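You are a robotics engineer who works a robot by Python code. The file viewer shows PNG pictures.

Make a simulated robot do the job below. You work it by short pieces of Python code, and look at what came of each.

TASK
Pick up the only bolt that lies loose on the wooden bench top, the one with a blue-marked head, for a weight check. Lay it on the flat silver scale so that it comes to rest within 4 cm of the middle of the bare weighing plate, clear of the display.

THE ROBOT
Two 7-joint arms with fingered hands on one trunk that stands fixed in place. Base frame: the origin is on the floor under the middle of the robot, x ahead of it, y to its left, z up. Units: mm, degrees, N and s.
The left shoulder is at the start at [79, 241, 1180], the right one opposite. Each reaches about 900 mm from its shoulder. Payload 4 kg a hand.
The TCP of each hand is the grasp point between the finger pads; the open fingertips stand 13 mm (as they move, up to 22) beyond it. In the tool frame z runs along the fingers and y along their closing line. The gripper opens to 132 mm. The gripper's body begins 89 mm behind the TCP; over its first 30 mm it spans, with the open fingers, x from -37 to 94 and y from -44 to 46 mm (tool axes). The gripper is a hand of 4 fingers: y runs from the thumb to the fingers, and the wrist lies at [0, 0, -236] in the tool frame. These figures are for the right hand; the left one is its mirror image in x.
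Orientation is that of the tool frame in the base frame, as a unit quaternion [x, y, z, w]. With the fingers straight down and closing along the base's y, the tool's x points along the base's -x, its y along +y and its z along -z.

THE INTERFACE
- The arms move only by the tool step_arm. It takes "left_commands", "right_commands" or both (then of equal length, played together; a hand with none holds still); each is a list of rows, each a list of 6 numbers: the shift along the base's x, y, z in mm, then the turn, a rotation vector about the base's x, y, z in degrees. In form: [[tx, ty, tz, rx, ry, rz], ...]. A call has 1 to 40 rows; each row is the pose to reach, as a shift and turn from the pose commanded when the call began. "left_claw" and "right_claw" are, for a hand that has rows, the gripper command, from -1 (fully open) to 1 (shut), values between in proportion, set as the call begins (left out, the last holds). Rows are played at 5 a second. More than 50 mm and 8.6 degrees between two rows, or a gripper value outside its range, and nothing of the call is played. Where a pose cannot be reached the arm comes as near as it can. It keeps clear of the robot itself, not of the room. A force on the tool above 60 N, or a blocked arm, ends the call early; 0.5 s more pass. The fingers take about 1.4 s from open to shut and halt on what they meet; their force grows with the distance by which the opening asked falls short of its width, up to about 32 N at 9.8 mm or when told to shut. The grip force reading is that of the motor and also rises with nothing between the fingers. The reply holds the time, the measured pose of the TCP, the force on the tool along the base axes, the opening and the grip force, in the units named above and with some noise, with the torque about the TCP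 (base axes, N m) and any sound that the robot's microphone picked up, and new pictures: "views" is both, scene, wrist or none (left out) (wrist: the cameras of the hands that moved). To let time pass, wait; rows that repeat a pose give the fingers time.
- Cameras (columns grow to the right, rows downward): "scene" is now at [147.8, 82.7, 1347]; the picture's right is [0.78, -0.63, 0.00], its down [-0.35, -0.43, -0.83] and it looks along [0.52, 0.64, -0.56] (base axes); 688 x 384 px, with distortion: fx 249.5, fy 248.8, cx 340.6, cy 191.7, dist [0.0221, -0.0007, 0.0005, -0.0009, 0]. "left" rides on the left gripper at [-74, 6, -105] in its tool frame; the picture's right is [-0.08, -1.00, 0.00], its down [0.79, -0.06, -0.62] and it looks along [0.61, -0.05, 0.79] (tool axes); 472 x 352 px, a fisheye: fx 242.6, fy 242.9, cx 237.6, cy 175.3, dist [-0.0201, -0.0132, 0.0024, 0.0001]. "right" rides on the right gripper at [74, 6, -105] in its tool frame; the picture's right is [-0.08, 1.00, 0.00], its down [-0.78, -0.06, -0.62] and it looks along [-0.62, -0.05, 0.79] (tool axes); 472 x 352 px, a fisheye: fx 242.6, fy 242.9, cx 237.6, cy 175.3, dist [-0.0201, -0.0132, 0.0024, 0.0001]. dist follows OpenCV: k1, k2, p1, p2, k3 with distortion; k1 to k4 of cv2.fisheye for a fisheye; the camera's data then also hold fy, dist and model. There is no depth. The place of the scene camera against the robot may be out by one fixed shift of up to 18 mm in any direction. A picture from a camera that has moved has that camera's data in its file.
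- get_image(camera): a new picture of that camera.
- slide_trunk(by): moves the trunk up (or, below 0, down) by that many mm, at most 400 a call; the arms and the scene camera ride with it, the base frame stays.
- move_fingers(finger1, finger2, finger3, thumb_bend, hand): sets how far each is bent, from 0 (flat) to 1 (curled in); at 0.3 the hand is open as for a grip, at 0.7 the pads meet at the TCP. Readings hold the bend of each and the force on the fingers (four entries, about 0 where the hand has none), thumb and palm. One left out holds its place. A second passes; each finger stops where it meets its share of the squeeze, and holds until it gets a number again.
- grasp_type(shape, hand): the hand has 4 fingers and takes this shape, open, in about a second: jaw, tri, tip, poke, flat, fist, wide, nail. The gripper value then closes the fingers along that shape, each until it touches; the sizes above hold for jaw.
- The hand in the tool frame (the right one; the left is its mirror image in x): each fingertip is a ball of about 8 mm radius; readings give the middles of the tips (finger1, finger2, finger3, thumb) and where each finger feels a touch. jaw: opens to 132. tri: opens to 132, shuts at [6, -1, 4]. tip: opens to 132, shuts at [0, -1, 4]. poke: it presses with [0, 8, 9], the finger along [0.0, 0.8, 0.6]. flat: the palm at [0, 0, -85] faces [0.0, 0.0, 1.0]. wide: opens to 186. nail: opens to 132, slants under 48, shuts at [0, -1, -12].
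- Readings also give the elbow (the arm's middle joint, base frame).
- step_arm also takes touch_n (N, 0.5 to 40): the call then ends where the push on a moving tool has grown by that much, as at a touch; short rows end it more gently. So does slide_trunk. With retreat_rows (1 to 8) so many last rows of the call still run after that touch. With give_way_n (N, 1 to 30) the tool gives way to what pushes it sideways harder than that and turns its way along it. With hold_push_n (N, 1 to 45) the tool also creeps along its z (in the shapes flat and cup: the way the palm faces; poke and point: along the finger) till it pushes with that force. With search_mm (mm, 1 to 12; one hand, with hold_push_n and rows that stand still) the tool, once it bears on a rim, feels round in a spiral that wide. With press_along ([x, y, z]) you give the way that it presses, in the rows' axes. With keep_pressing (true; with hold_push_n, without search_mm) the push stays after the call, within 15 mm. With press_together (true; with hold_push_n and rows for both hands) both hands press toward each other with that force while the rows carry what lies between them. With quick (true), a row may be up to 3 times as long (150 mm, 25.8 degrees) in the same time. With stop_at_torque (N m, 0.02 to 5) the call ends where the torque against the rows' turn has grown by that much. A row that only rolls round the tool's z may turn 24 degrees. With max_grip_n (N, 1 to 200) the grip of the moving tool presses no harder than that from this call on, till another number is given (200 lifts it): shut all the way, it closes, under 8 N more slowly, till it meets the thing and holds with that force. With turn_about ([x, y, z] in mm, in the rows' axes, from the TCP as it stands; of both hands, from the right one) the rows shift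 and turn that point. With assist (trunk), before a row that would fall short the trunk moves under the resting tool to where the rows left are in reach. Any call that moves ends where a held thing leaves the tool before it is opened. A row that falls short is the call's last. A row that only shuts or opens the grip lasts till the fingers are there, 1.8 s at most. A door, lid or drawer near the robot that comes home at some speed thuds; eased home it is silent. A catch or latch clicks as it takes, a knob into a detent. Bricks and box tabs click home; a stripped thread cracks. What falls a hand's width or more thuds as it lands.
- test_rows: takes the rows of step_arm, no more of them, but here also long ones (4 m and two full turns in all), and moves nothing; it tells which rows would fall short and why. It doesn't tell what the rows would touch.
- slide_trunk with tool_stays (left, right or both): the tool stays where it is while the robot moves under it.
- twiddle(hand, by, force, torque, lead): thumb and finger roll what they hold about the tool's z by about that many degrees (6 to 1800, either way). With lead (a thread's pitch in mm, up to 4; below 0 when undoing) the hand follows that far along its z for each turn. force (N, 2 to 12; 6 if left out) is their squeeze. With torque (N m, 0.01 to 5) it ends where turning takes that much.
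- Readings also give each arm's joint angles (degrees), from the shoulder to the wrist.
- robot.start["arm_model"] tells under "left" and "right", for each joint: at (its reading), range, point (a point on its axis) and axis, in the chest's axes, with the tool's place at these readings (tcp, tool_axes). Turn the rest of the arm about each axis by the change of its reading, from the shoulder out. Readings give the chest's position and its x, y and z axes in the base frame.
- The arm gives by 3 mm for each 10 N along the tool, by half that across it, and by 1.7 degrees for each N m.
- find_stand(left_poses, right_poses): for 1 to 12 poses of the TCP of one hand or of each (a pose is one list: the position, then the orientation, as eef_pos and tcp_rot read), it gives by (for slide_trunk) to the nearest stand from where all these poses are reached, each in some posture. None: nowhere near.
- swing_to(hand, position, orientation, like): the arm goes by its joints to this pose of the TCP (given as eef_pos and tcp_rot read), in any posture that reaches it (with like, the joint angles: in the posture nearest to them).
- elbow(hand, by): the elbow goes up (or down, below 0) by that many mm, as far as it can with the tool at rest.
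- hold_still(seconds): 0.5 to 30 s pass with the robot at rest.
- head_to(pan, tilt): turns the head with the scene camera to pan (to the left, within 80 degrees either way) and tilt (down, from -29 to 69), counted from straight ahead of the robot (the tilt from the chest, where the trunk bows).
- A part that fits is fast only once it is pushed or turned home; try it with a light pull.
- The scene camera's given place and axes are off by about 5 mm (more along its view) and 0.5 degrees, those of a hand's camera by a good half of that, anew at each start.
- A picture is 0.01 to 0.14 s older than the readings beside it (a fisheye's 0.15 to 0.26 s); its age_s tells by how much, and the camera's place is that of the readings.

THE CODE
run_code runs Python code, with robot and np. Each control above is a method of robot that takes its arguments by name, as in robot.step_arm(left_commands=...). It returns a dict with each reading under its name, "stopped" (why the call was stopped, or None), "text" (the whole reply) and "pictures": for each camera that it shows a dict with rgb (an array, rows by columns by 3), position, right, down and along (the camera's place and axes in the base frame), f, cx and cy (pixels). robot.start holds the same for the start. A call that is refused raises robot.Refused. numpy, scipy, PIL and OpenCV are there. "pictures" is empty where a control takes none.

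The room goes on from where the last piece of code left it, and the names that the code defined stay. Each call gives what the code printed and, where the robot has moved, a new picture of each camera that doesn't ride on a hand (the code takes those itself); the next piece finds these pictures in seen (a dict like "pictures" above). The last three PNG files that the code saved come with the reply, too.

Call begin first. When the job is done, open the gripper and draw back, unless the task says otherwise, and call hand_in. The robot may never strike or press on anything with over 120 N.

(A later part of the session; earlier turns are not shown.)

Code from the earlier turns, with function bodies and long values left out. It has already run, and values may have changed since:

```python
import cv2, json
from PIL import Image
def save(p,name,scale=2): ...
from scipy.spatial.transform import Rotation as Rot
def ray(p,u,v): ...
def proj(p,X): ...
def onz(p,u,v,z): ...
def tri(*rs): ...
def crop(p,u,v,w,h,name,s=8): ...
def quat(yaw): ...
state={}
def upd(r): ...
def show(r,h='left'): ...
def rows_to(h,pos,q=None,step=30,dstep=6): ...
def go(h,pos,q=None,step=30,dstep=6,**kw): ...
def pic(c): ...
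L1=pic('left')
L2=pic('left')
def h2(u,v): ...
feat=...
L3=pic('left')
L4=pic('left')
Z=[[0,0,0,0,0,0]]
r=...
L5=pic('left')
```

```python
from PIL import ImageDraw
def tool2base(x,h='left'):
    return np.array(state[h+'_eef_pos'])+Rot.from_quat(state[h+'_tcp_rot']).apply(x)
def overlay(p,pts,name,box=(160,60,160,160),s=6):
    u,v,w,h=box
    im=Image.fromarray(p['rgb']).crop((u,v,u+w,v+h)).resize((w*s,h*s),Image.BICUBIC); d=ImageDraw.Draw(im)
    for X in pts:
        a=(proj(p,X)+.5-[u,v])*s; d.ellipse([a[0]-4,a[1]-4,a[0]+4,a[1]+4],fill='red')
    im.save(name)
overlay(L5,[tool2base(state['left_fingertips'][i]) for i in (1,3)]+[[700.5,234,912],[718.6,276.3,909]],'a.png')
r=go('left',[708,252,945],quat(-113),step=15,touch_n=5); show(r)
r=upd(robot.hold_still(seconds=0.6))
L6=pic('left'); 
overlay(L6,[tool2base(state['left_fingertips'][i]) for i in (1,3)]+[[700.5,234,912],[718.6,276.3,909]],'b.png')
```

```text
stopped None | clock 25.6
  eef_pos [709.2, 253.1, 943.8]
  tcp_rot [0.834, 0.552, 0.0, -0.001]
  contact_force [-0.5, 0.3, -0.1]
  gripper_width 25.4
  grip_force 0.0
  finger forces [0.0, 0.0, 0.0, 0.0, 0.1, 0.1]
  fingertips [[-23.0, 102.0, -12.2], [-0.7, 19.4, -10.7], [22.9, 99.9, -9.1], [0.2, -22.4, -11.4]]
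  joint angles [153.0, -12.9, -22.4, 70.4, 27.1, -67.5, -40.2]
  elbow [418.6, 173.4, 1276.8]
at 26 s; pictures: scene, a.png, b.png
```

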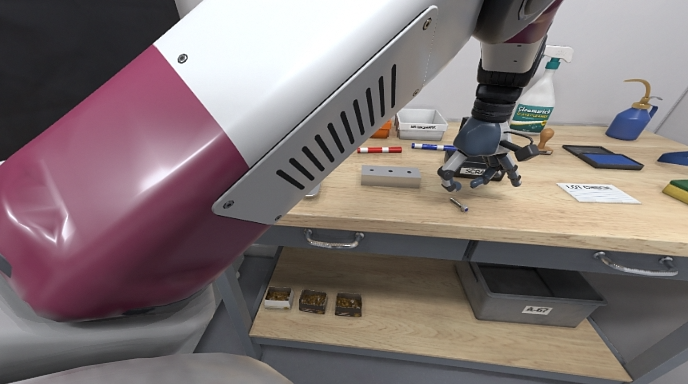

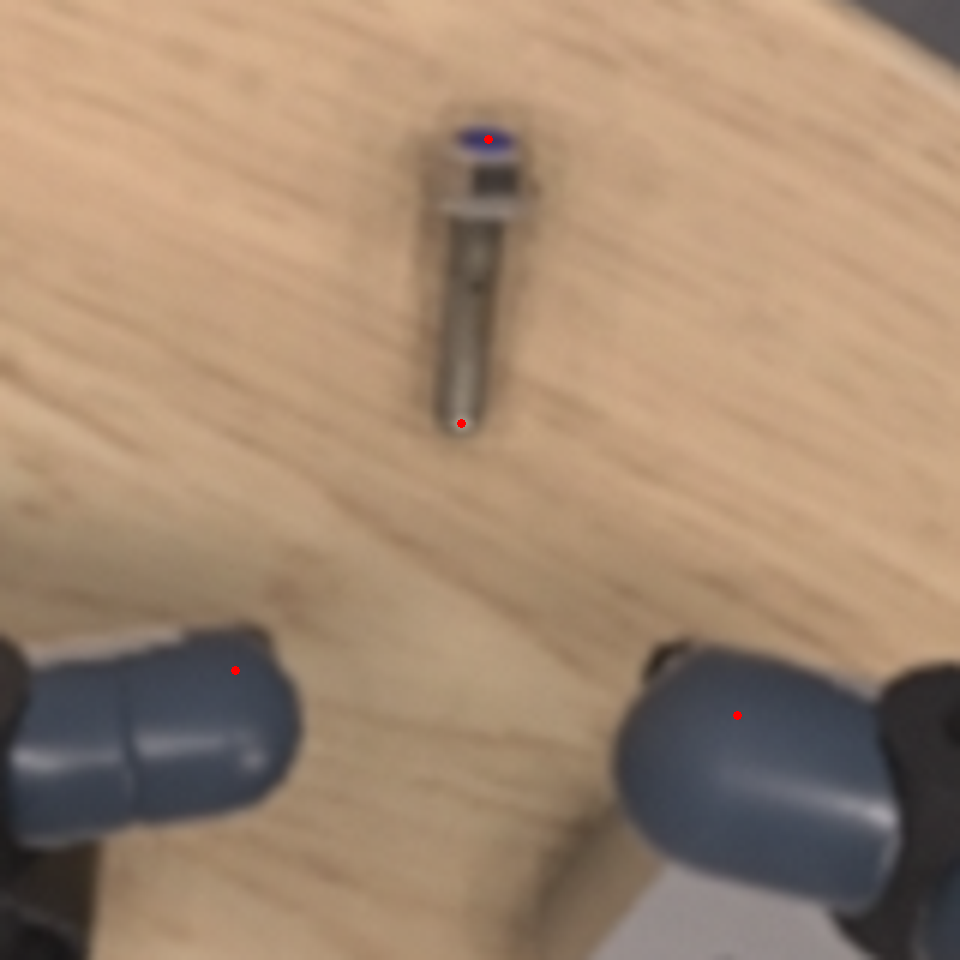

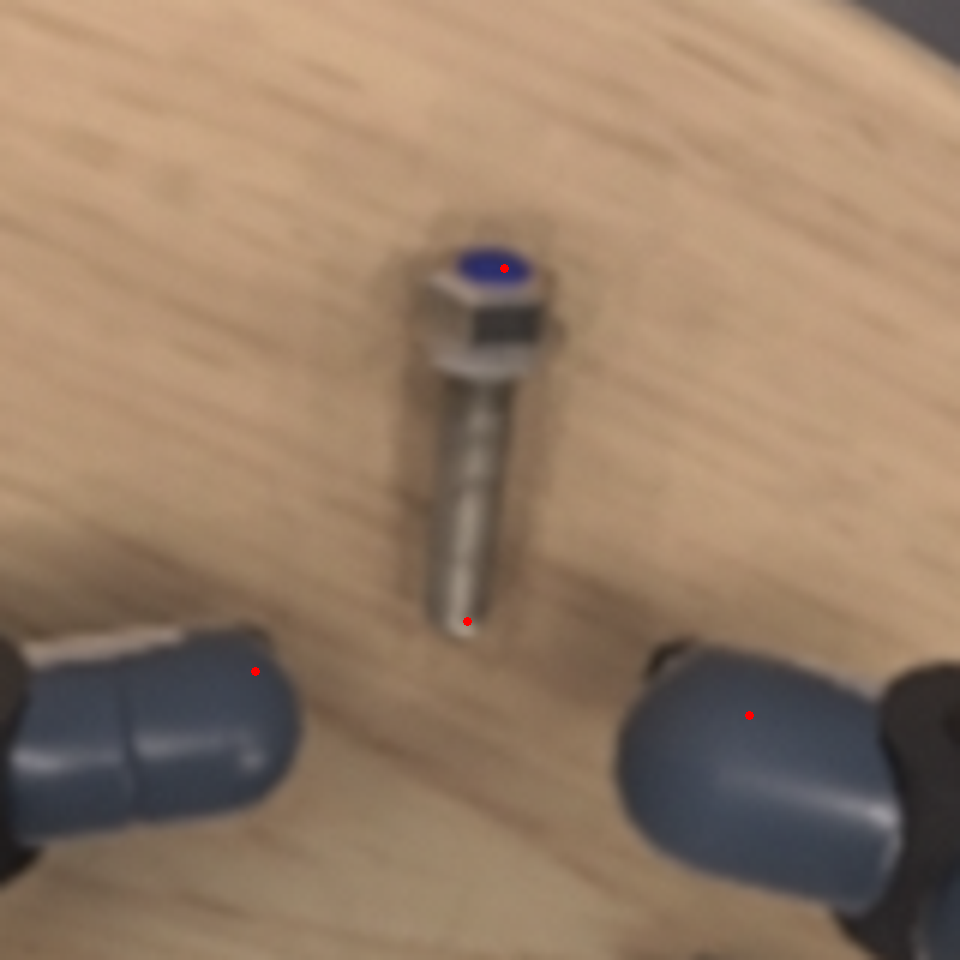

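```python
def c6(u,v): return (160+u/6-.5,60+v/6-.5)
Rt=Rot.from_quat(state['left_tcp_rot']); pt=np.array(state['left_eef_pos'])
def base2tool(X): return Rot.from_quat(state['left_tcp_rot']).inv().apply(np.array(X)-state['left_eef_pos'])
for (u,v),i in (((215,722),1),((725,762),3)):
    o,d=ray(L6,*c6(u,v)); X=tool2base(state['left_fingertips'][i]); Y=o+d*((X-o)@d)
    print('seen tip in tool',base2tool(Y),'read',state['left_fingertips'][i])
for n,a,b in (('blue',(485,139),(493,267)),('tip',(460,420),(461,620)),('neck',(478,215),(480,372))):
    X,e=tri(ray(L5,*c6(*a)),ray(L6,*c6(*b))); print(n,X,e,base2tool(X))
X,e=tri(ray(L5,*c6(485,139)),ray(L6,*c6(493,267)),ray(L3,140+358/12-.5,50+120/12-.5),ray(L4,240+398/12-.5,100+155/12-.5)); print(X,e,base2tool(X))
X,e=tri(ray(L5,*c6(460,420)),ray(L6,*c6(461,620)),ray(L3,140+345/12-.5,50+585/12-.5),ray(L4,240+283/12-.5,100+572/12-.5)); print(X,e,base2tool(X))
```

```text
seen tip in tool [  2.5  22.5 -13.8] read [-0.7, 19.4, -10.7]
seen tip in tool [  3.6 -20.6 -13.7] read [0.2, -22.4, -11.4]
blue [701.5 234.5 909.5] [np.float64(0.3215274705051737), np.float64(0.32152747050518854)] [-20.2   0.3  34.4]
tip [718.6 274.7 910.9] [np.float64(0.2786627370119139), np.float64(0.2786627370119036)] [23.5  0.4 33.1]
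neck [705.6 243.1 915.1] [np.float64(0.537129860179333), np.float64(0.5371298601791235)] [-10.6   0.7  28.8]
[700.8 233.  914.6] [np.float64(0.15232748375150199), np.float64(0.6751568631957349), np.float64(0.7908503459255081), np.float64(0.8037361229354993)] [-21.8   0.2  29.2]
[718.5 275.5 910.4] [np.float64(0.44816608273170244), np.float64(0.6484672489155688), np.float64(0.4313565818354941), np.float64(1.0180585839181922)] [24.2  0.  33.5]
at 26 s; pictures: none, as the robot has not moved
```

```python
r=go('left',[707.4,249.6,925],quat(-113),step=8,touch_n=3); 
r=upd(robot.step_arm(left_commands=[[0,0,-5,0,0,0],[0,0,-10,0,0,0],[0,0,-15,0,0,0]],touch_n=3)); show(r)
r=upd(robot.hold_still(seconds=0.6))
L7=pic('left'); 
overlay(L7,[],'b.png')
```

```text
stopped None | clock 28.6
  eef_pos [706.2, 247.8, 909.7]
  tcp_rot [0.834, 0.552, -0.001, -0.001]
  contact_force [-0.6, 0.0, 0.7]
  gripper_width 25.4
  grip_force 0.2
  finger forces [0.0, 0.1, 0.0, 0.0, 0.1, 0.0]
  fingertips [[-23.0, 102.0, -12.2], [-0.7, 19.4, -10.7], [22.9, 99.9, -9.1], [0.2, -22.4, -11.4]]
  joint angles [151.5, -13.7, -22.0, 73.1, 28.6, -63.3, -41.2]
  elbow [425.1, 169.3, 1262.3]
at 29 s; pictures: scene, b.png
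```

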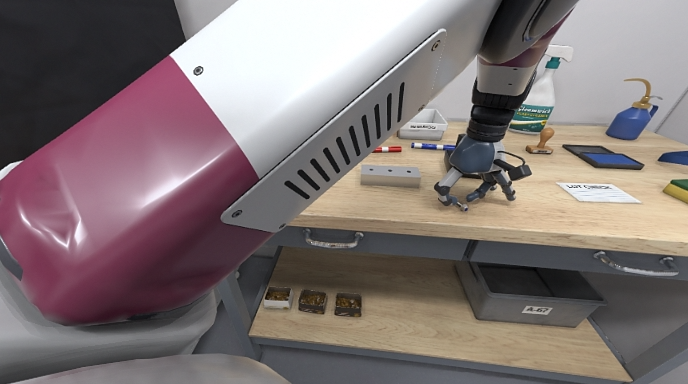

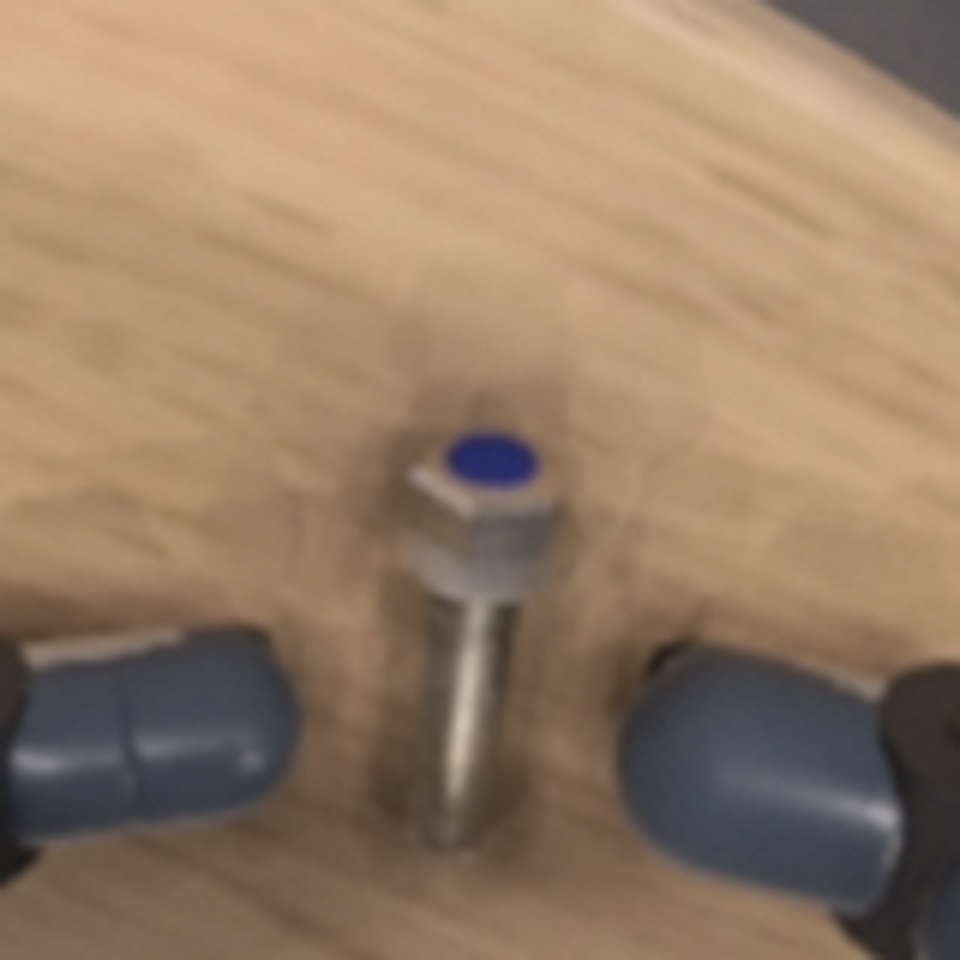

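```python
r=upd(robot.step_arm(left_commands=[[1.0,2.8,-2,0,0,0]]*2)); show(r)
r=upd(robot.step_arm(left_commands=Z*8,hold_push_n=3)); print(r['text'])
L8=pic('left'); 
overlay(L8,[],'b.png')
```

```text
stopped None | clock 29.6
  eef_pos [708.2, 251.5, 906.5]
  tcp_rot [0.834, 0.552, 0.0, -0.001]
  contact_force [-0.6, 0.0, -0.6]
  gripper_width 25.4
  grip_force 0.1
  finger forces [0.0, 0.1, 0.0, 0.0, 0.0, 0.0]
  fingertips [[-23.0, 102.0, -12.2], [-0.7, 19.4, -10.7], [22.9, 99.9, -9.1], [0.2, -22.4, -11.4]]
  joint angles [151.2, -13.5, -22.1, 73.0, 28.6, -63.0, -41.3]
  elbow [423.1, 170.5, 1263.6]
clock: 31.5
left_eef_pos: [709.4, 252.3, 898.8]
left_tcp_rot: [0.834, 0.552, 0.0, -0.001]
left_contact_force: [-0.2, 0.2, -0.3]
left_mean force: [0.12, -0.04, 0.08]
left_torque: [-0.01, 0.05, -0.02]
left_gripper_width: 25.4
left_grip_force: 0.1
left_shape: nail
left_bend: [0.01, 0.68, 0.03, 0.51]
left_finger forces: [0.1, 0.1, 0.1, 0.0, 0.0, 0.1]
left_fingertips: [[-23.0, 102.0, -12.2], [-0.7, 19.4, -10.7], [22.9, 99.9, -9.1], [0.2, -22.4, -11.4]]
left_joint angles: [150.4, -13.3, -21.8, 73.2, 28.6, -62.0, -41.4]
left_elbow: [427.3, 174.3, 1260.9]
right_eef_pos: [378.6, -259.3, 1040.7]
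right_tcp_rot: [0.0, 1.0, -0.002, -0.001]
right_contact_force: [0.4, -0.2, -0.5]
right_mean force: [0.07, 0.07, 0.04]
right_torque: [0.02, -0.02, 0.01]
right_gripper_width: 132.0
right_grip_force: 0.1
right_shape: jaw
right_bend: [0.3, 0.3, 0.3, 0.3]
right_finger forces: [0.0, 0.0, 0.1, 0.0, 0.0, 0.0]
right_fingertips: [[23.3, 74.4, 5.2], [-0.2, 74.1, 5.4], [-23.5, 74.5, 5.6], [-0.4, -75.7, 3.9]]
right_joint angles: [170.7, 65.0, 70.1, 134.9, -49.4, -97.9, -21.6]
right_elbow: [242.0, -539.5, 1213.4]
left joints allow a turn about the tool's z of: [180.0, -30.0]
trunk travel left (down, up): [-93.0, 258.0]
chest position: [127.3, 0.1, 1081.2]
chest axes: [[0.9275, 0.0, -0.3737], [0.0, 1.0, 0.0], [0.3737, 0.0, 0.9275]]
head pan, tilt: [50.9, 33.9]
at 32 s; pictures: scene, b.png
```

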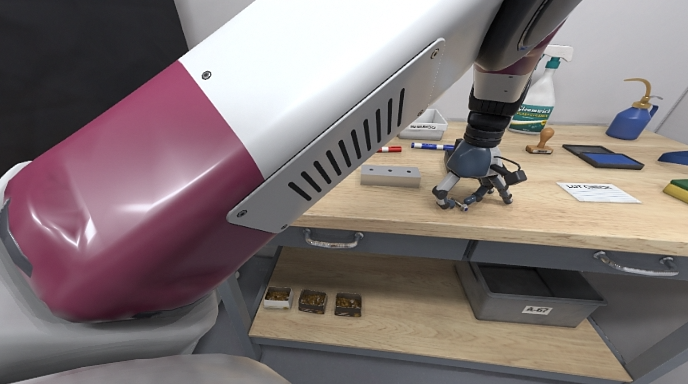

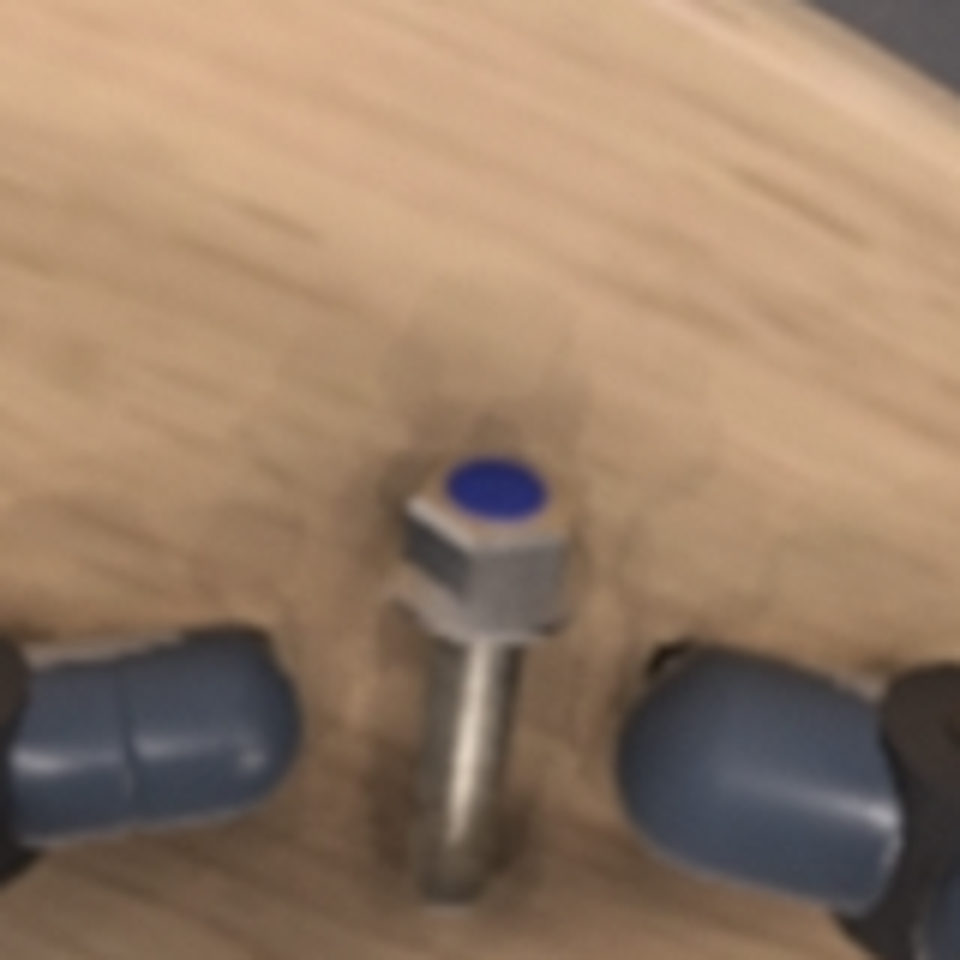

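```python
r=upd(robot.step_arm(left_commands=Z*8,hold_push_n=3)); show(r); print(r.get('left_mean force'))
L8=pic('left'); 
overlay(L8,[],'b.png')
```

```text
stopped None | clock 33.3
  eef_pos [707.8, 252.1, 897.4]
  tcp_rot [0.834, 0.552, 0.0, 0.0]
  contact_force [0.9, 0.3, 2.8]
  gripper_width 25.4
  grip_force 0.0
  finger forces [0.1, 2.2, 0.0, 0.1, 0.7, 0.0]
  fingertips [[-23.0, 102.0, -12.2], [-0.7, 19.4, -10.7], [22.4, 101.2, -10.7], [-0.1, -22.1, -13.6]]
  joint angles [150.3, -13.3, -21.8, 73.3, 28.6, -61.7, -41.4]
  elbow [427.3, 174.3, 1260.9]
[-0.06, 0.25, 2.36]
at 33 s; pictures: scene, b.png
```

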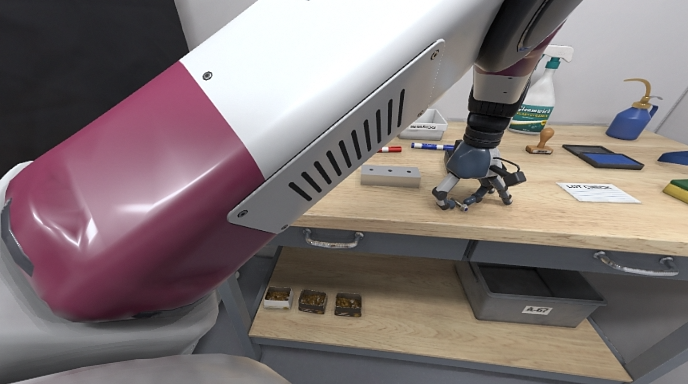

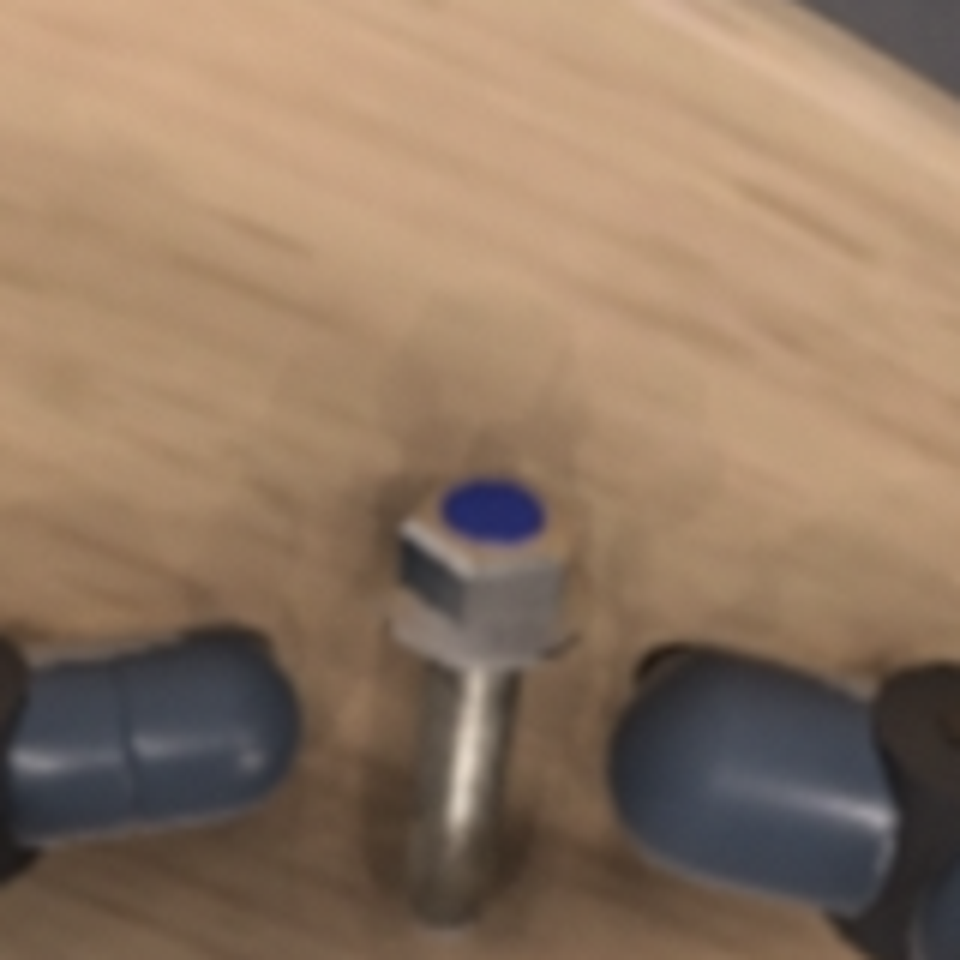

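```python
r=upd(robot.step_arm(left_commands=Z*12,left_claw=1,max_grip_n=5,hold_push_n=3)); show(r); print(r.get('left_mean force'))
print([l for l in r['text'].split('\n') if 'touch' in l or 'sound' in l])
L9=pic('left'); 
overlay(L9,[],'b.png',box=(160,90,160,160))
```

```text
stopped None | clock 36.0
  eef_pos [708.4, 251.2, 898.9]
  tcp_rot [0.834, 0.552, 0.002, 0.005]
  contact_force [1.6, -0.8, 5.0]
  gripper_width 2.9
  grip_force 5.2
  finger forces [2.4, 3.7, 2.1, 0.0, 3.6, 0.0]
  fingertips [[-23.2, 96.0, -6.0], [0.0, 7.9, -10.5], [22.8, 95.6, -6.2], [0.3, -13.5, -12.7]]
  joint angles [150.8, -13.1, -21.5, 73.7, 28.9, -61.2, -41.7]
  elbow [425.8, 175.7, 1262.3]
[0.79, -0.03, 3.76]
['left_touch: [[-23.4, 96.0, 0.0], [-0.3, 0.9, -9.8], [22.7, 95.6, 0.1], [0.4, -5.5, -9.5]]']
at 36 s; pictures: scene, b.png
```

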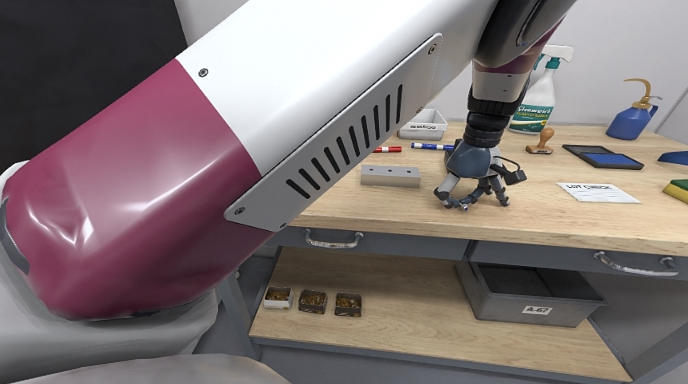

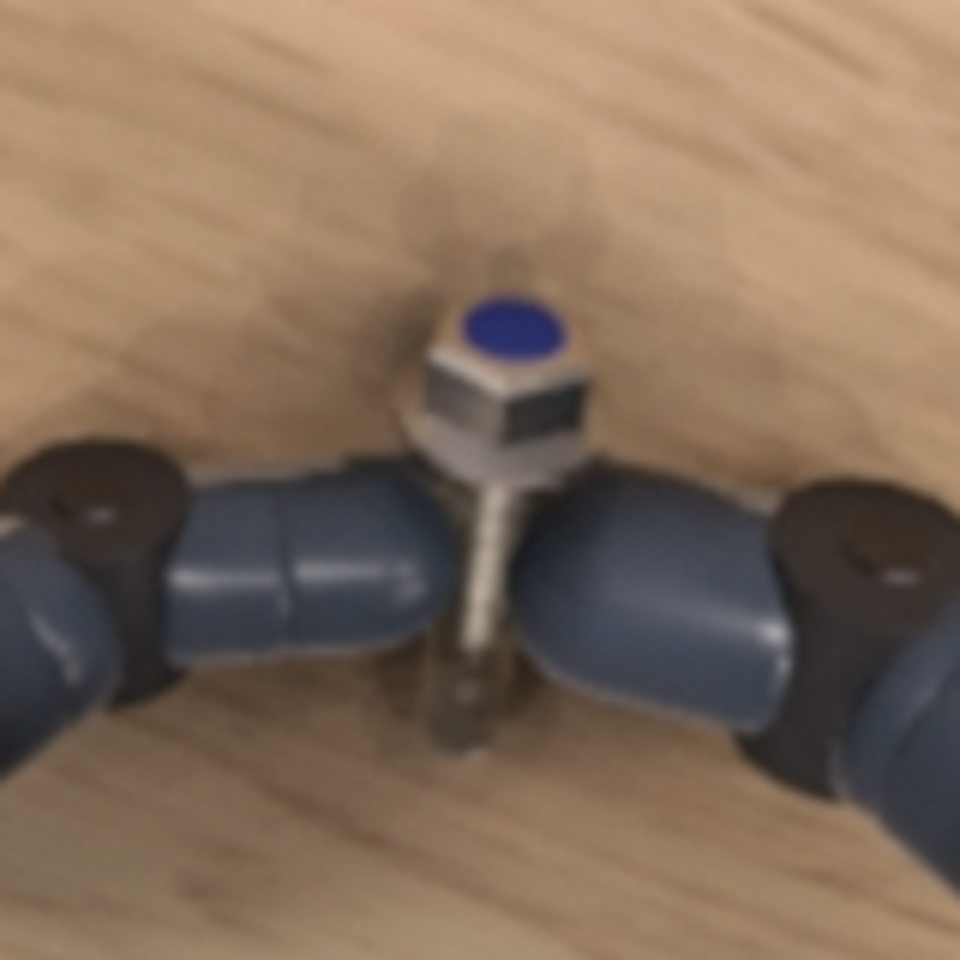

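```python
r=upd(robot.step_arm(left_commands=[[0,0,z,0,0,0] for z in (4,8,14,20,20,20)])); show(r)
print([l for l in r['text'].split('\n') if 'touch' in l or 'sound' in l])
L10=pic('left'); 
overlay(L10,[],'b.png',box=(160,90,160,160))
S2=pic('scene'); crop(S2,420,150,110,80,'a.png',8)
```

```text
stopped None | clock 37.3
  eef_pos [707.8, 252.2, 917.5]
  tcp_rot [0.834, 0.552, -0.003, 0.0]
  contact_force [-0.2, -0.1, -1.0]
  gripper_width 2.9
  grip_force 4.6
  finger forces [0.0, 3.7, 0.0, 0.1, 3.6, 0.0]
  fingertips [[-22.8, 91.5, -3.3], [0.0, 7.9, -10.5], [22.9, 91.8, -4.2], [0.3, -13.5, -12.7]]
  joint angles [151.8, -13.1, -21.9, 72.1, 27.8, -64.5, -40.8]
  elbow [420.6, 173.7, 1266.9]
['left_touch: [-, [-0.2, 0.6, -9.8], -, [0.0, -6.1, -10.0]]']
at 37 s; pictures: scene, b.png, a.png
```

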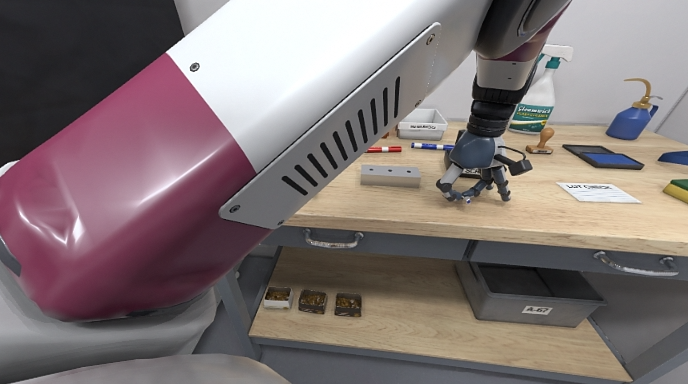

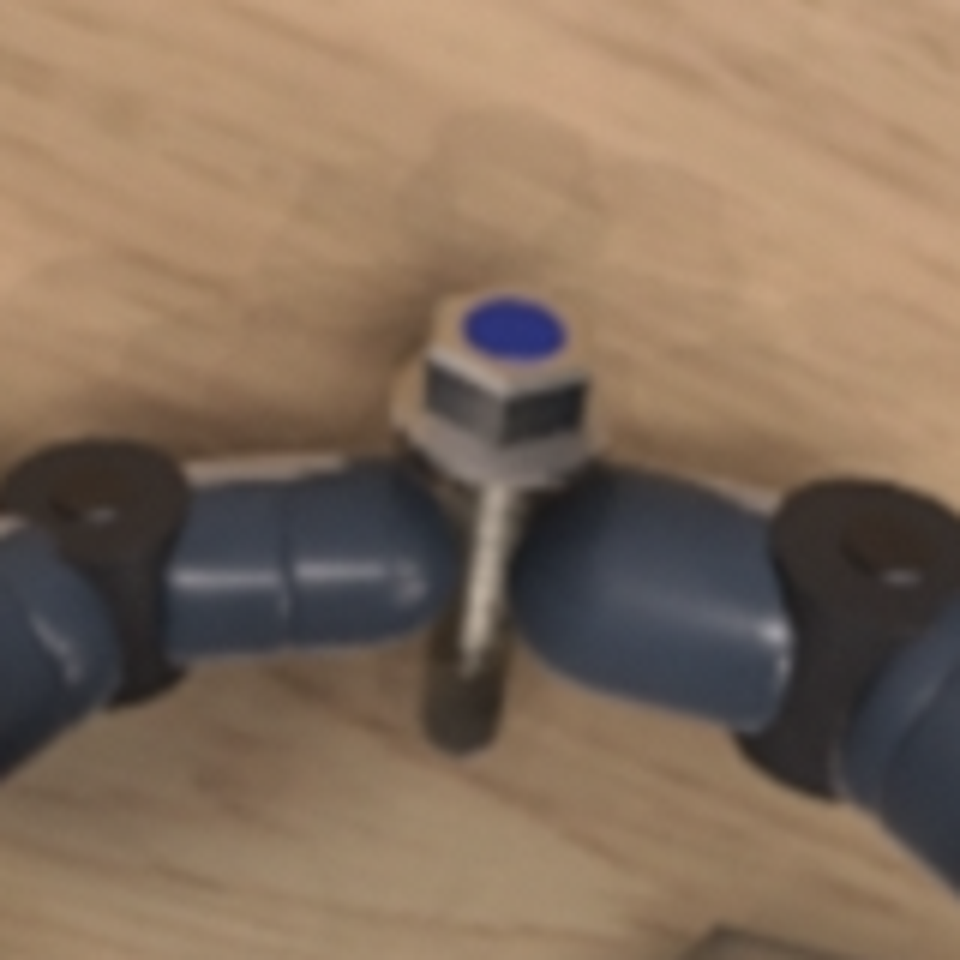

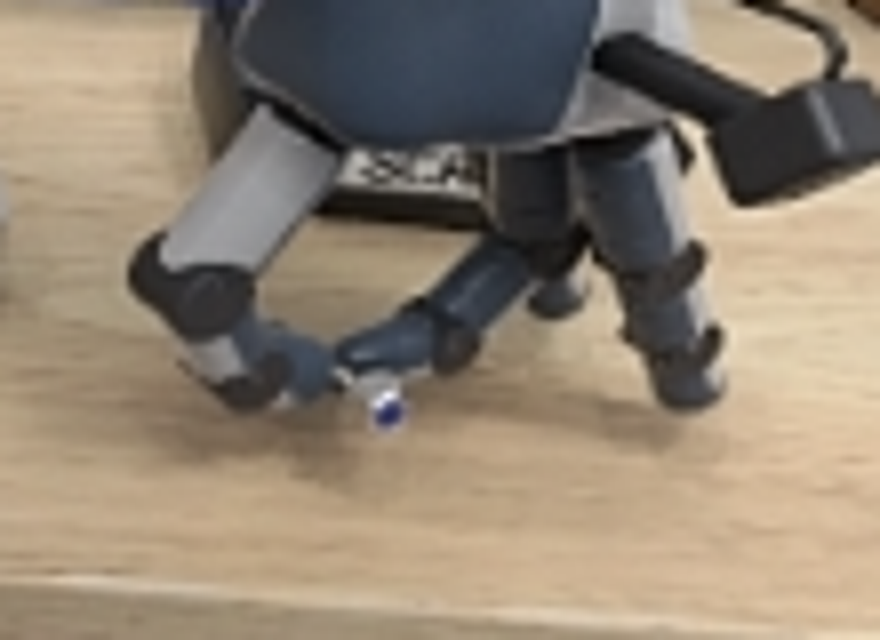

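```python
r=go('left',[707.8,252.2,975],None,step=10); show(r)
def projv(p,X):
    d=X-p['position']; c=np.stack([d@p['right'],d@p['down'],d@p['along']],-1)
    rr=np.hypot(c[...,0],c[...,1]); t=np.arctan2(rr,c[...,2]); k=p['dist']
    if p['model']=='fisheye':
        td=t*(1+k[0]*t**2+k[1]*t**4+k[2]*t**6+k[3]*t**8)
    else:
        q=np.tan(t); td=q*(1+k[0]*q**2+k[1]*q**4)
    return p['cx']+p['f']*td*c[...,0]/rr,p['cy']+p['fy']*td*c[...,1]/rr
ex=np.array([np.cos(np.radians(-42.5)),np.sin(np.radians(-42.5)),0]); ey=np.array([-ex[1],ex[0],0])
def rect(p,c,name,half=140,s=3):
    g=(np.arange(2*half*s)+.5)/s-half
    X=np.array(c,float)+g[None,:,None]*ex-g[:,None,None]*ey
    u,v=projv(p,X)
    im=Image.fromarray(cv2.remap(p['rgb'],u.astype('f'),v.astype('f'),cv2.INTER_CUBIC)); d=ImageDraw.Draw(im)
    m=half*s; d.line([m-8,m,m+8,m],fill='red'); d.line([m,m-8,m,m+8],fill='red'); d.ellipse([m-40*s,m-40*s,m+40*s,m+40*s],outline='red')
    im.save(name)
rect(L1,[500,597,922],'a.png'); rect(L2,[500,597,922],'b.png')
```

```text
stopped None | clock 38.9
  eef_pos [708.3, 251.4, 974.3]
  tcp_rot [0.834, 0.552, -0.003, 0.0]
  contact_force [-0.7, -0.1, 0.4]
  gripper_width 2.9
  grip_force 5.6
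  finger forces [0.2, 3.8, 0.0, 0.0, 3.6, 0.0]
  fingertips [[-22.8, 91.5, -3.3], [0.0, 7.9, -10.5], [22.9, 91.8, -4.2], [0.3, -13.5, -12.7]]
  joint angles [155.7, -12.5, -22.4, 68.5, 25.8, -71.6, -39.3]
  elbow [406.7, 176.0, 1285.1]
at 39 s; pictures: scene, a.png, b.png
```

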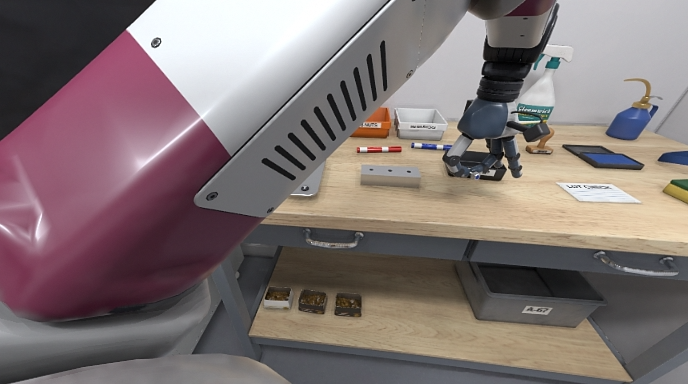

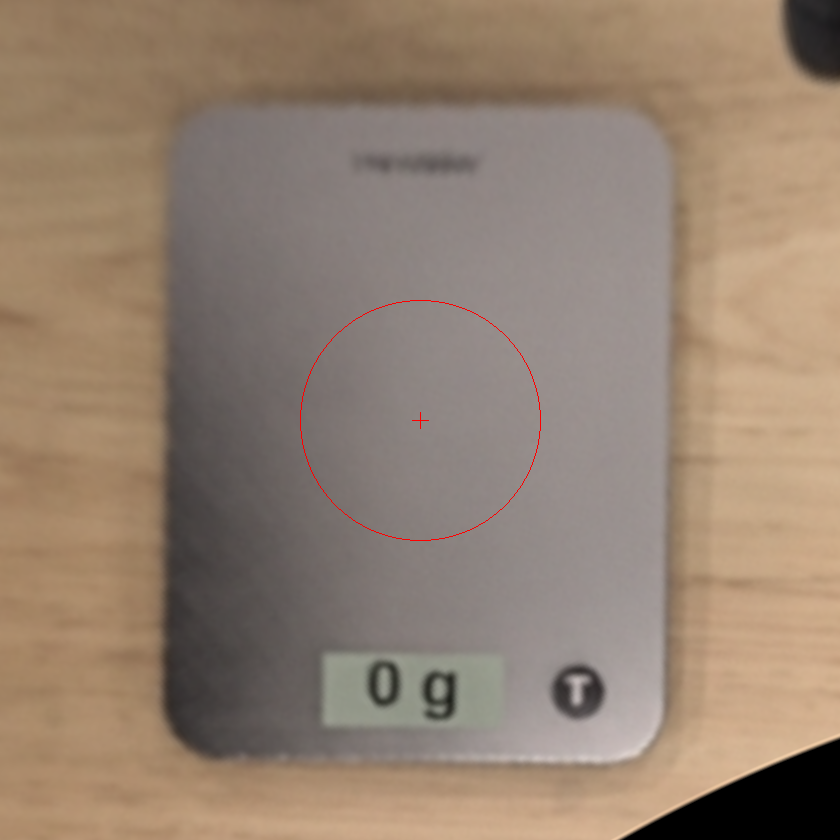

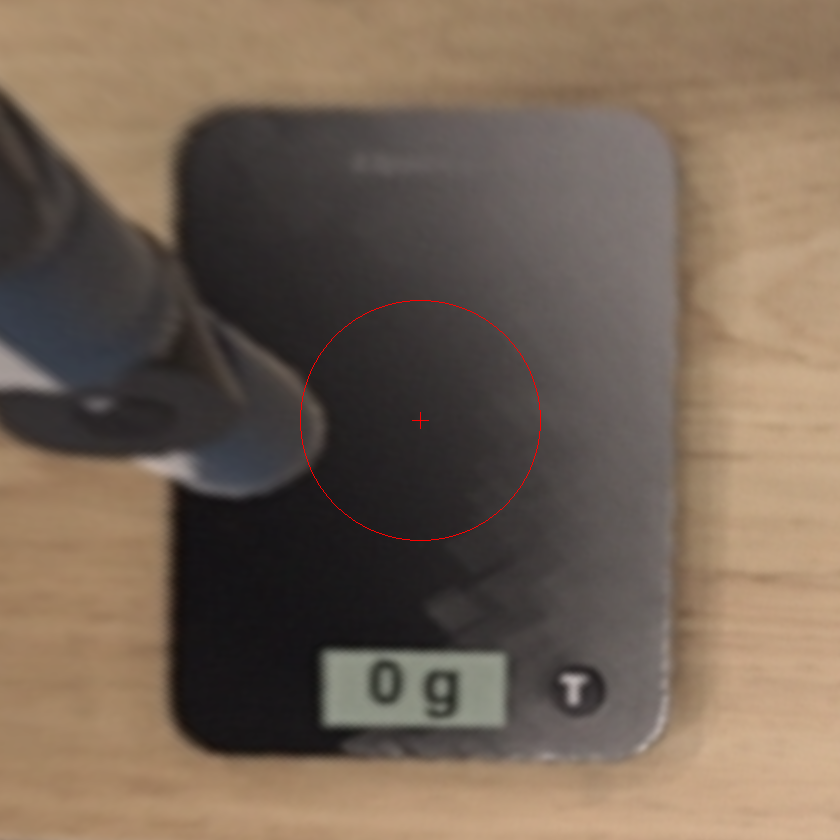

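```python
T=np.array([500,597,975.])+9*ey+8*ex; print(T)
rows=rows_to('left',T,quat(-132.5),step=15); print(len(rows),robot.test_rows(left_commands=rows)['text'])
r=go('left',T,quat(-132.5),step=15); show(r)
r=upd(robot.hold_still(seconds=0.6))
L11=pic('left'); save(L11,'left.png'); rect(L11,[500,597,921],'a.png')
```

```text
[512.  598.2 975. ]
27 every row is in reach
left fingertips at the last pose, as now bent (base frame): [[564.0, 520.0, 979.0], [517.0, 594.0, 986.0], [595.0, 554.0, 978.0], [501.0, 608.0, 988.0]]
stopped stopped in row 20 (left hand): the held thing left the tool; the commanded pose is now the measured one | clock 43.2
  eef_pos [579.8, 480.6, 974.1]
  tcp_rot [0.891, 0.455, -0.001, 0.0]
  contact_force [0.0, 0.2, -0.7]
  gripper_width 0.0
  grip_force 4.4
  finger forces [0.0, 0.0, 0.1, 0.1, 0.1, 0.1]
  fingertips [[-22.8, 90.9, -1.9], [0.4, 3.7, -12.8], [22.9, 91.8, -4.2], [0.6, -11.1, -13.1]]
  joint angles [168.6, 8.3, -32.5, 88.6, 12.7, -60.0, -74.1]
  elbow [348.7, 308.0, 1344.8]
at 44 s; pictures: scene, left.png, a.png
```

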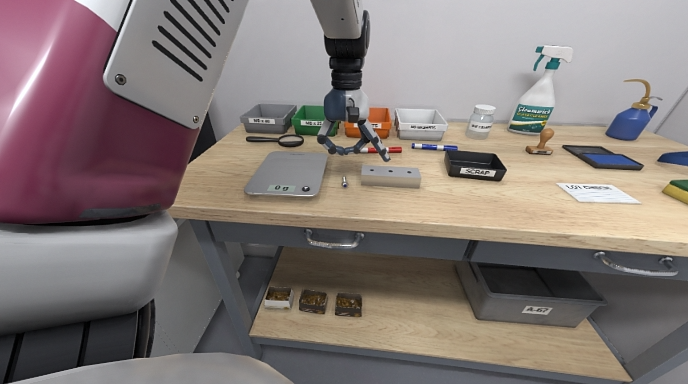

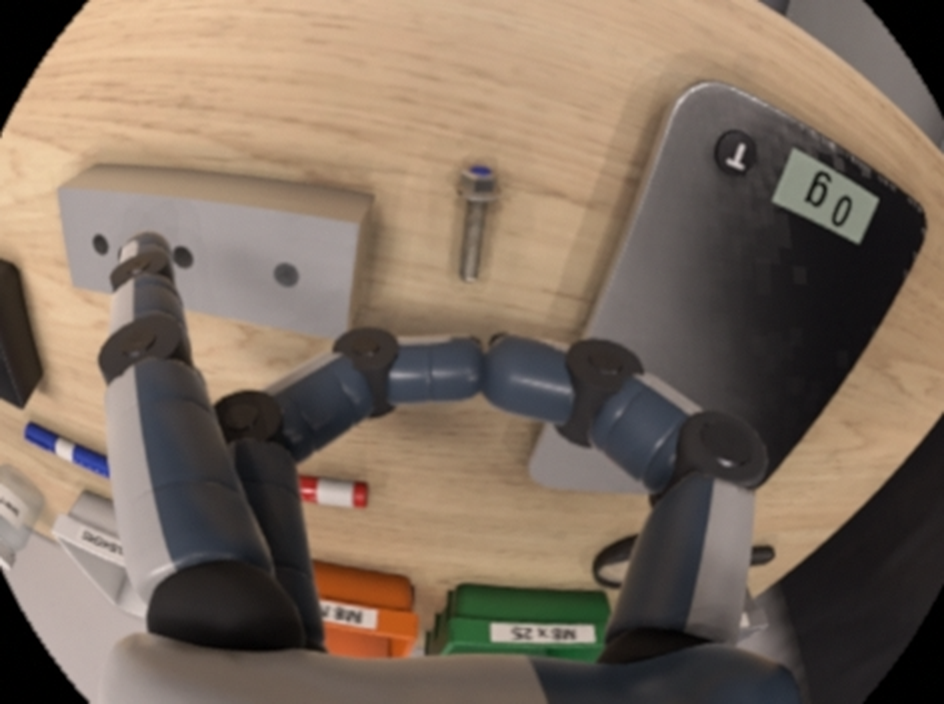

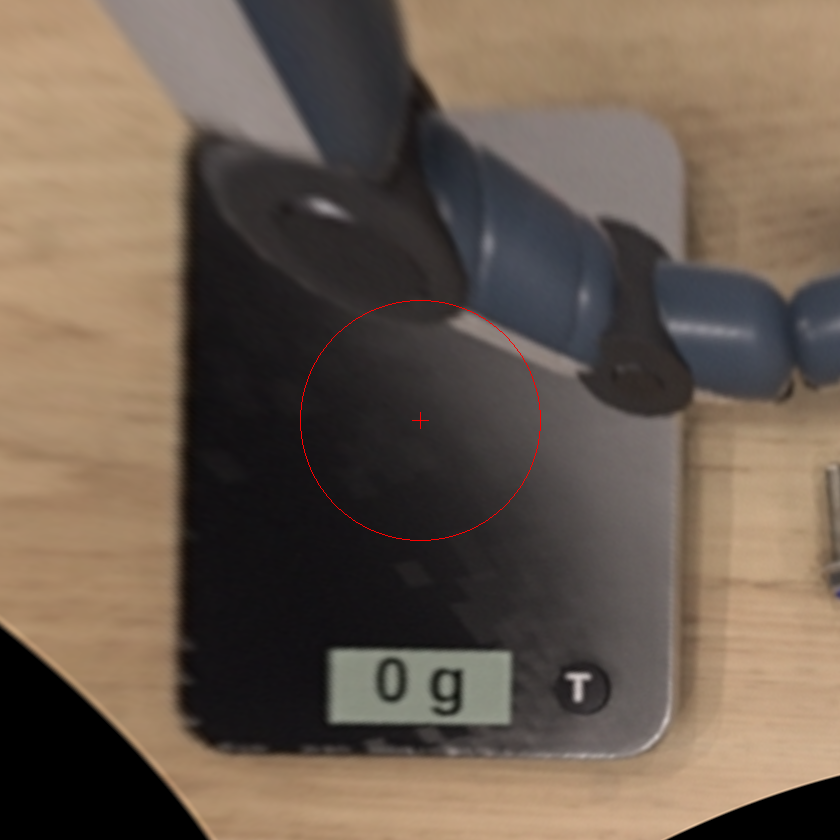

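```python
print(state['text'][:0])
r=go('left',[560,440,1010],quat(-132.5),step=15); show(r)
r=upd(robot.hold_still(seconds=0.6))
L12=pic('left'); save(L12,'left.png')
rect(L11,[580,480,910],'a.png',half=140); rect(L12,[580,480,910],'b.png',half=140)
```

```text
stopped None | clock 45.0
  eef_pos [558.7, 439.8, 1009.8]
  tcp_rot [0.915, 0.404, -0.001, 0.003]
  contact_force [0.0, 0.2, -0.4]
  gripper_width 0.0
  grip_force 5.2
  finger forces [0.0, 0.1, 0.1, 0.1, 0.1, 0.1]
  fingertips [[-22.8, 90.9, -1.9], [0.7, 4.1, -11.2], [22.9, 91.8, -4.2], [-0.2, -10.0, -12.7]]
  joint angles [169.7, -4.8, -41.1, 95.0, 26.4, -65.2, -89.2]
  elbow [343.8, 236.0, 1355.2]
at 46 s; pictures: scene, left.png, a.png, b.png
```

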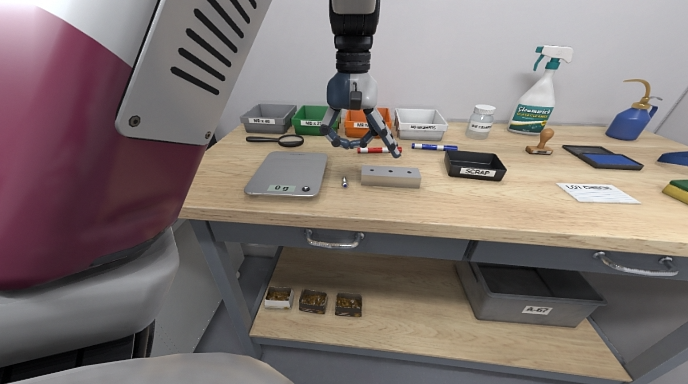

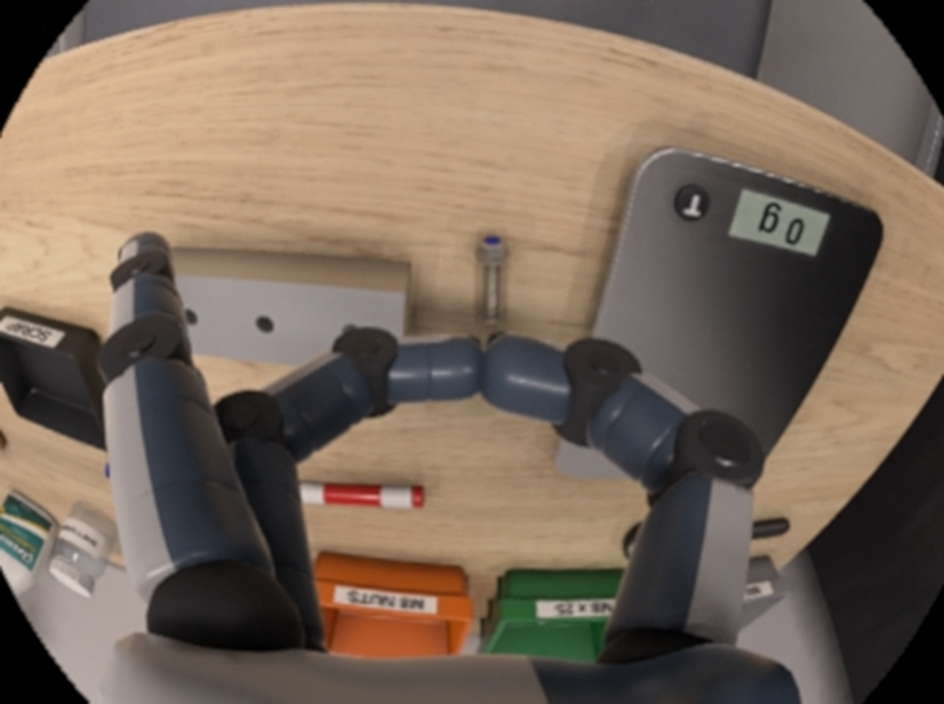

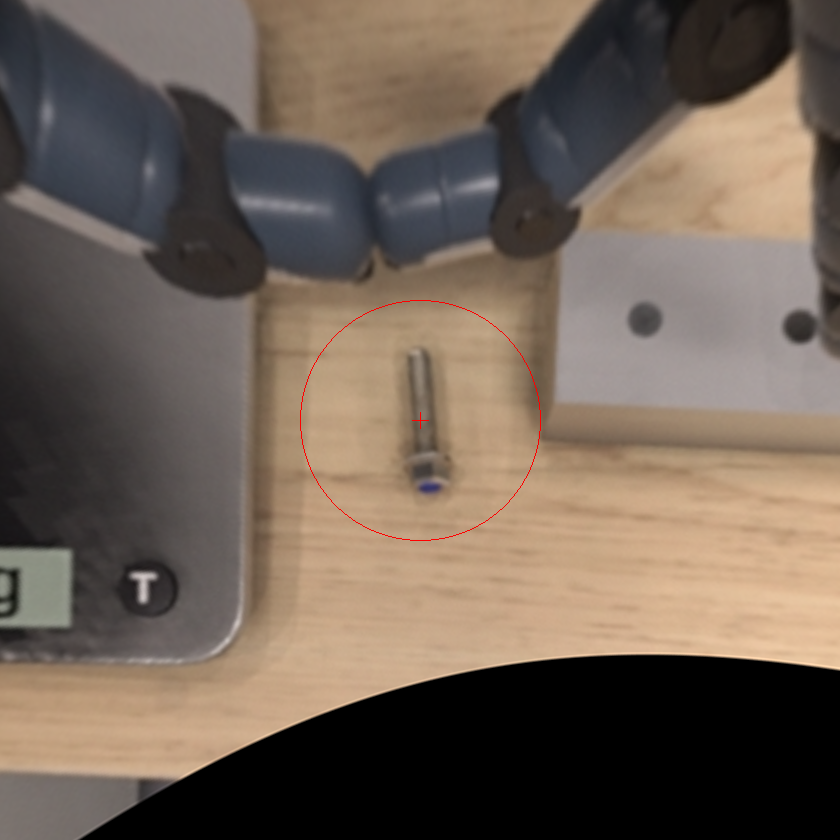

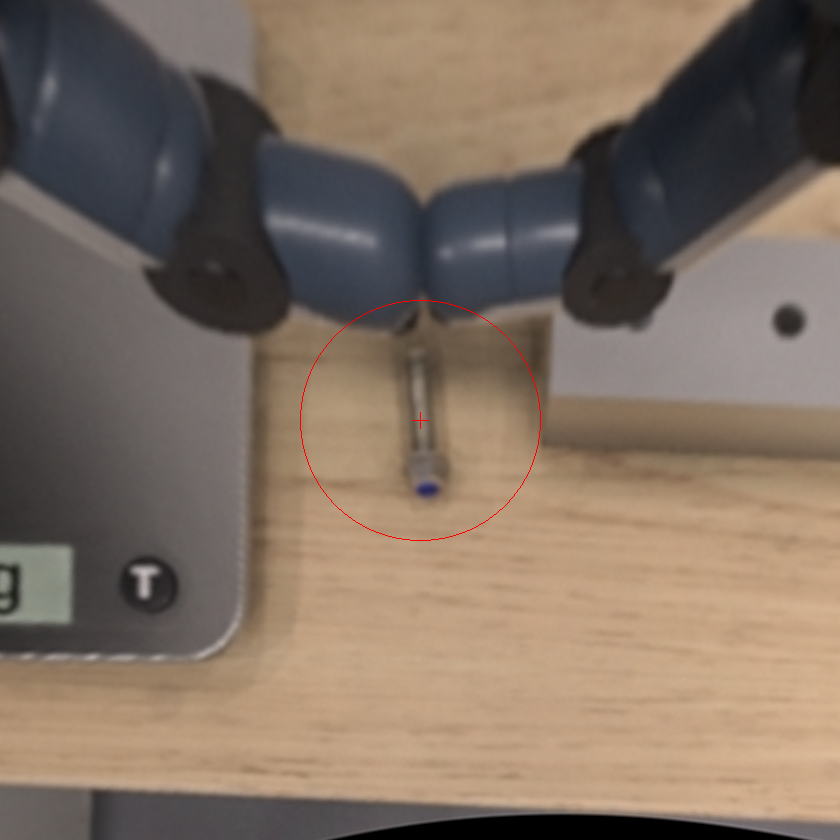

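```python
def cam_tool(p_uv):  # ray of a left-camera pixel in the tool frame (state matches L12)
    o,d=ray(L12,*p_uv); Ri=Rot.from_quat(state['left_tcp_rot']).inv()
    return Ri.apply(o-state['left_eef_pos'])-np.array([3.2,2.4,-2.6]),Ri.apply(d)
def at_x(uv,x):
    o,d=cam_tool(h2(*uv)); return o+d*(x-o[0])/d[0]
print('open 25:')
for n,uv,x in (('thumb dist',(652,365),-11),('thumb mid',(748,452),-12),('fing dist',(298,345),-9),('fing mid',(200,428),-10),('thumb outer dist',(683,385),0),('thumb outer mid',(792,470),0),('thumb nail',(543,338),0),('finger nail',(405,332),0)):
    print(' ',n,at_x(uv,x))
print('shut:')
for n,uv,x in (('thumb dist',(603,360),-11),('thumb mid',(720,445),-12),('fing dist',(366,345),-9),('fing mid',(250,412),-10),('thumb nail',(494,337),0),('finger nail',(477,338),0)):
    print(' ',n,at_x(uv,x))
O=np.array([580,480,0.])
def loc(X): d=np.array(X)-O; return np.array([d@ex,d@ey,d[2]])
for n,a,b in (('blue',(480,172),(492,241)),('tip',(469,278),(492,318)),('blk top FL',(361,218),(408,291)),('blk bot FL',(374,195),(411,262)),('btn',(735,152),(691,203))):
    X,e=tri(ray(L11,*h2(*a)),ray(L12,*h2(*b))); print(n,X,loc(X),np.round(e,1))
for uv in ((640,215),(612,280),(590,325)): print('scale edge L11',loc(onz(L11,*h2(*uv),921)))
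for uv in ((627,215),(610,270),(594,325)): print('scale edge L12',loc(onz(L12,*h2(*uv),921)))
print(loc(onz(L11,*h2(361,218),936)),loc(onz(L12,*h2(408,291),936)),loc(onz(L11,*h2(349,325),936)),loc(onz(L12,*h2(200,283),936)))
```

```text
open 25:
  thumb dist [-11.  -42.6 -21.5]
  thumb mid [-12.  -56.9 -49.3]
  fing dist [ -9.   39.5 -19.1]
  fing mid [-10.   52.4 -48.1]
  thumb outer dist [  0.  -57.3 -15.4]
  thumb outer mid [  0.  -79.7 -45.7]
  thumb nail [  0.  -20.7   1.4]
  finger nail [ 0.  16.6  0.4]
shut:
  thumb dist [-11.  -30.5 -20.6]
  thumb mid [-12.  -50.5 -47.2]
  fing dist [ -9.   23.4 -17.6]
  fing mid [-10.   43.  -42.4]
  thumb nail [ 0.  -7.3  0.5]
  finger nail [ 0.  -2.7 -0.4]
blue [568.  463.1 905. ] [  2.6 -20.5 905. ] [0.4 0.4]
tip [599.2 505.2 893. ] [ -2.9  31.6 893. ] [0.3 0.3]
blk top FL [602.2 446.9 938.5] [ 38.8  -9.4 938.5] [0.6 0.6]
blk bot FL [610.3 450.7 895.3] [ 42.1  -1.1 895.3] [0.3 0.3]
btn [478.  495.9 917.5] [-85.9 -57.1 917.5] [0.3 0.3]
scale edge L11 [-55.3 -22.8 921. ]
scale edge L11 [-53.8   5.5 921. ]
scale edge L11 [-52.   27.5 921. ]
scale edge L12 [-54.9 -47.2 921. ]
scale edge L12 [-53.  -18.9 921. ]
scale edge L12 [-52.   12.6 921. ]
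[ 39.8  -8.  936. ] [ 38.5  -8.2 936. ] [ 41.4  35.  936. ] [141.6  -8.2 936. ]
at 46 s; pictures: none, as the robot has not moved
```

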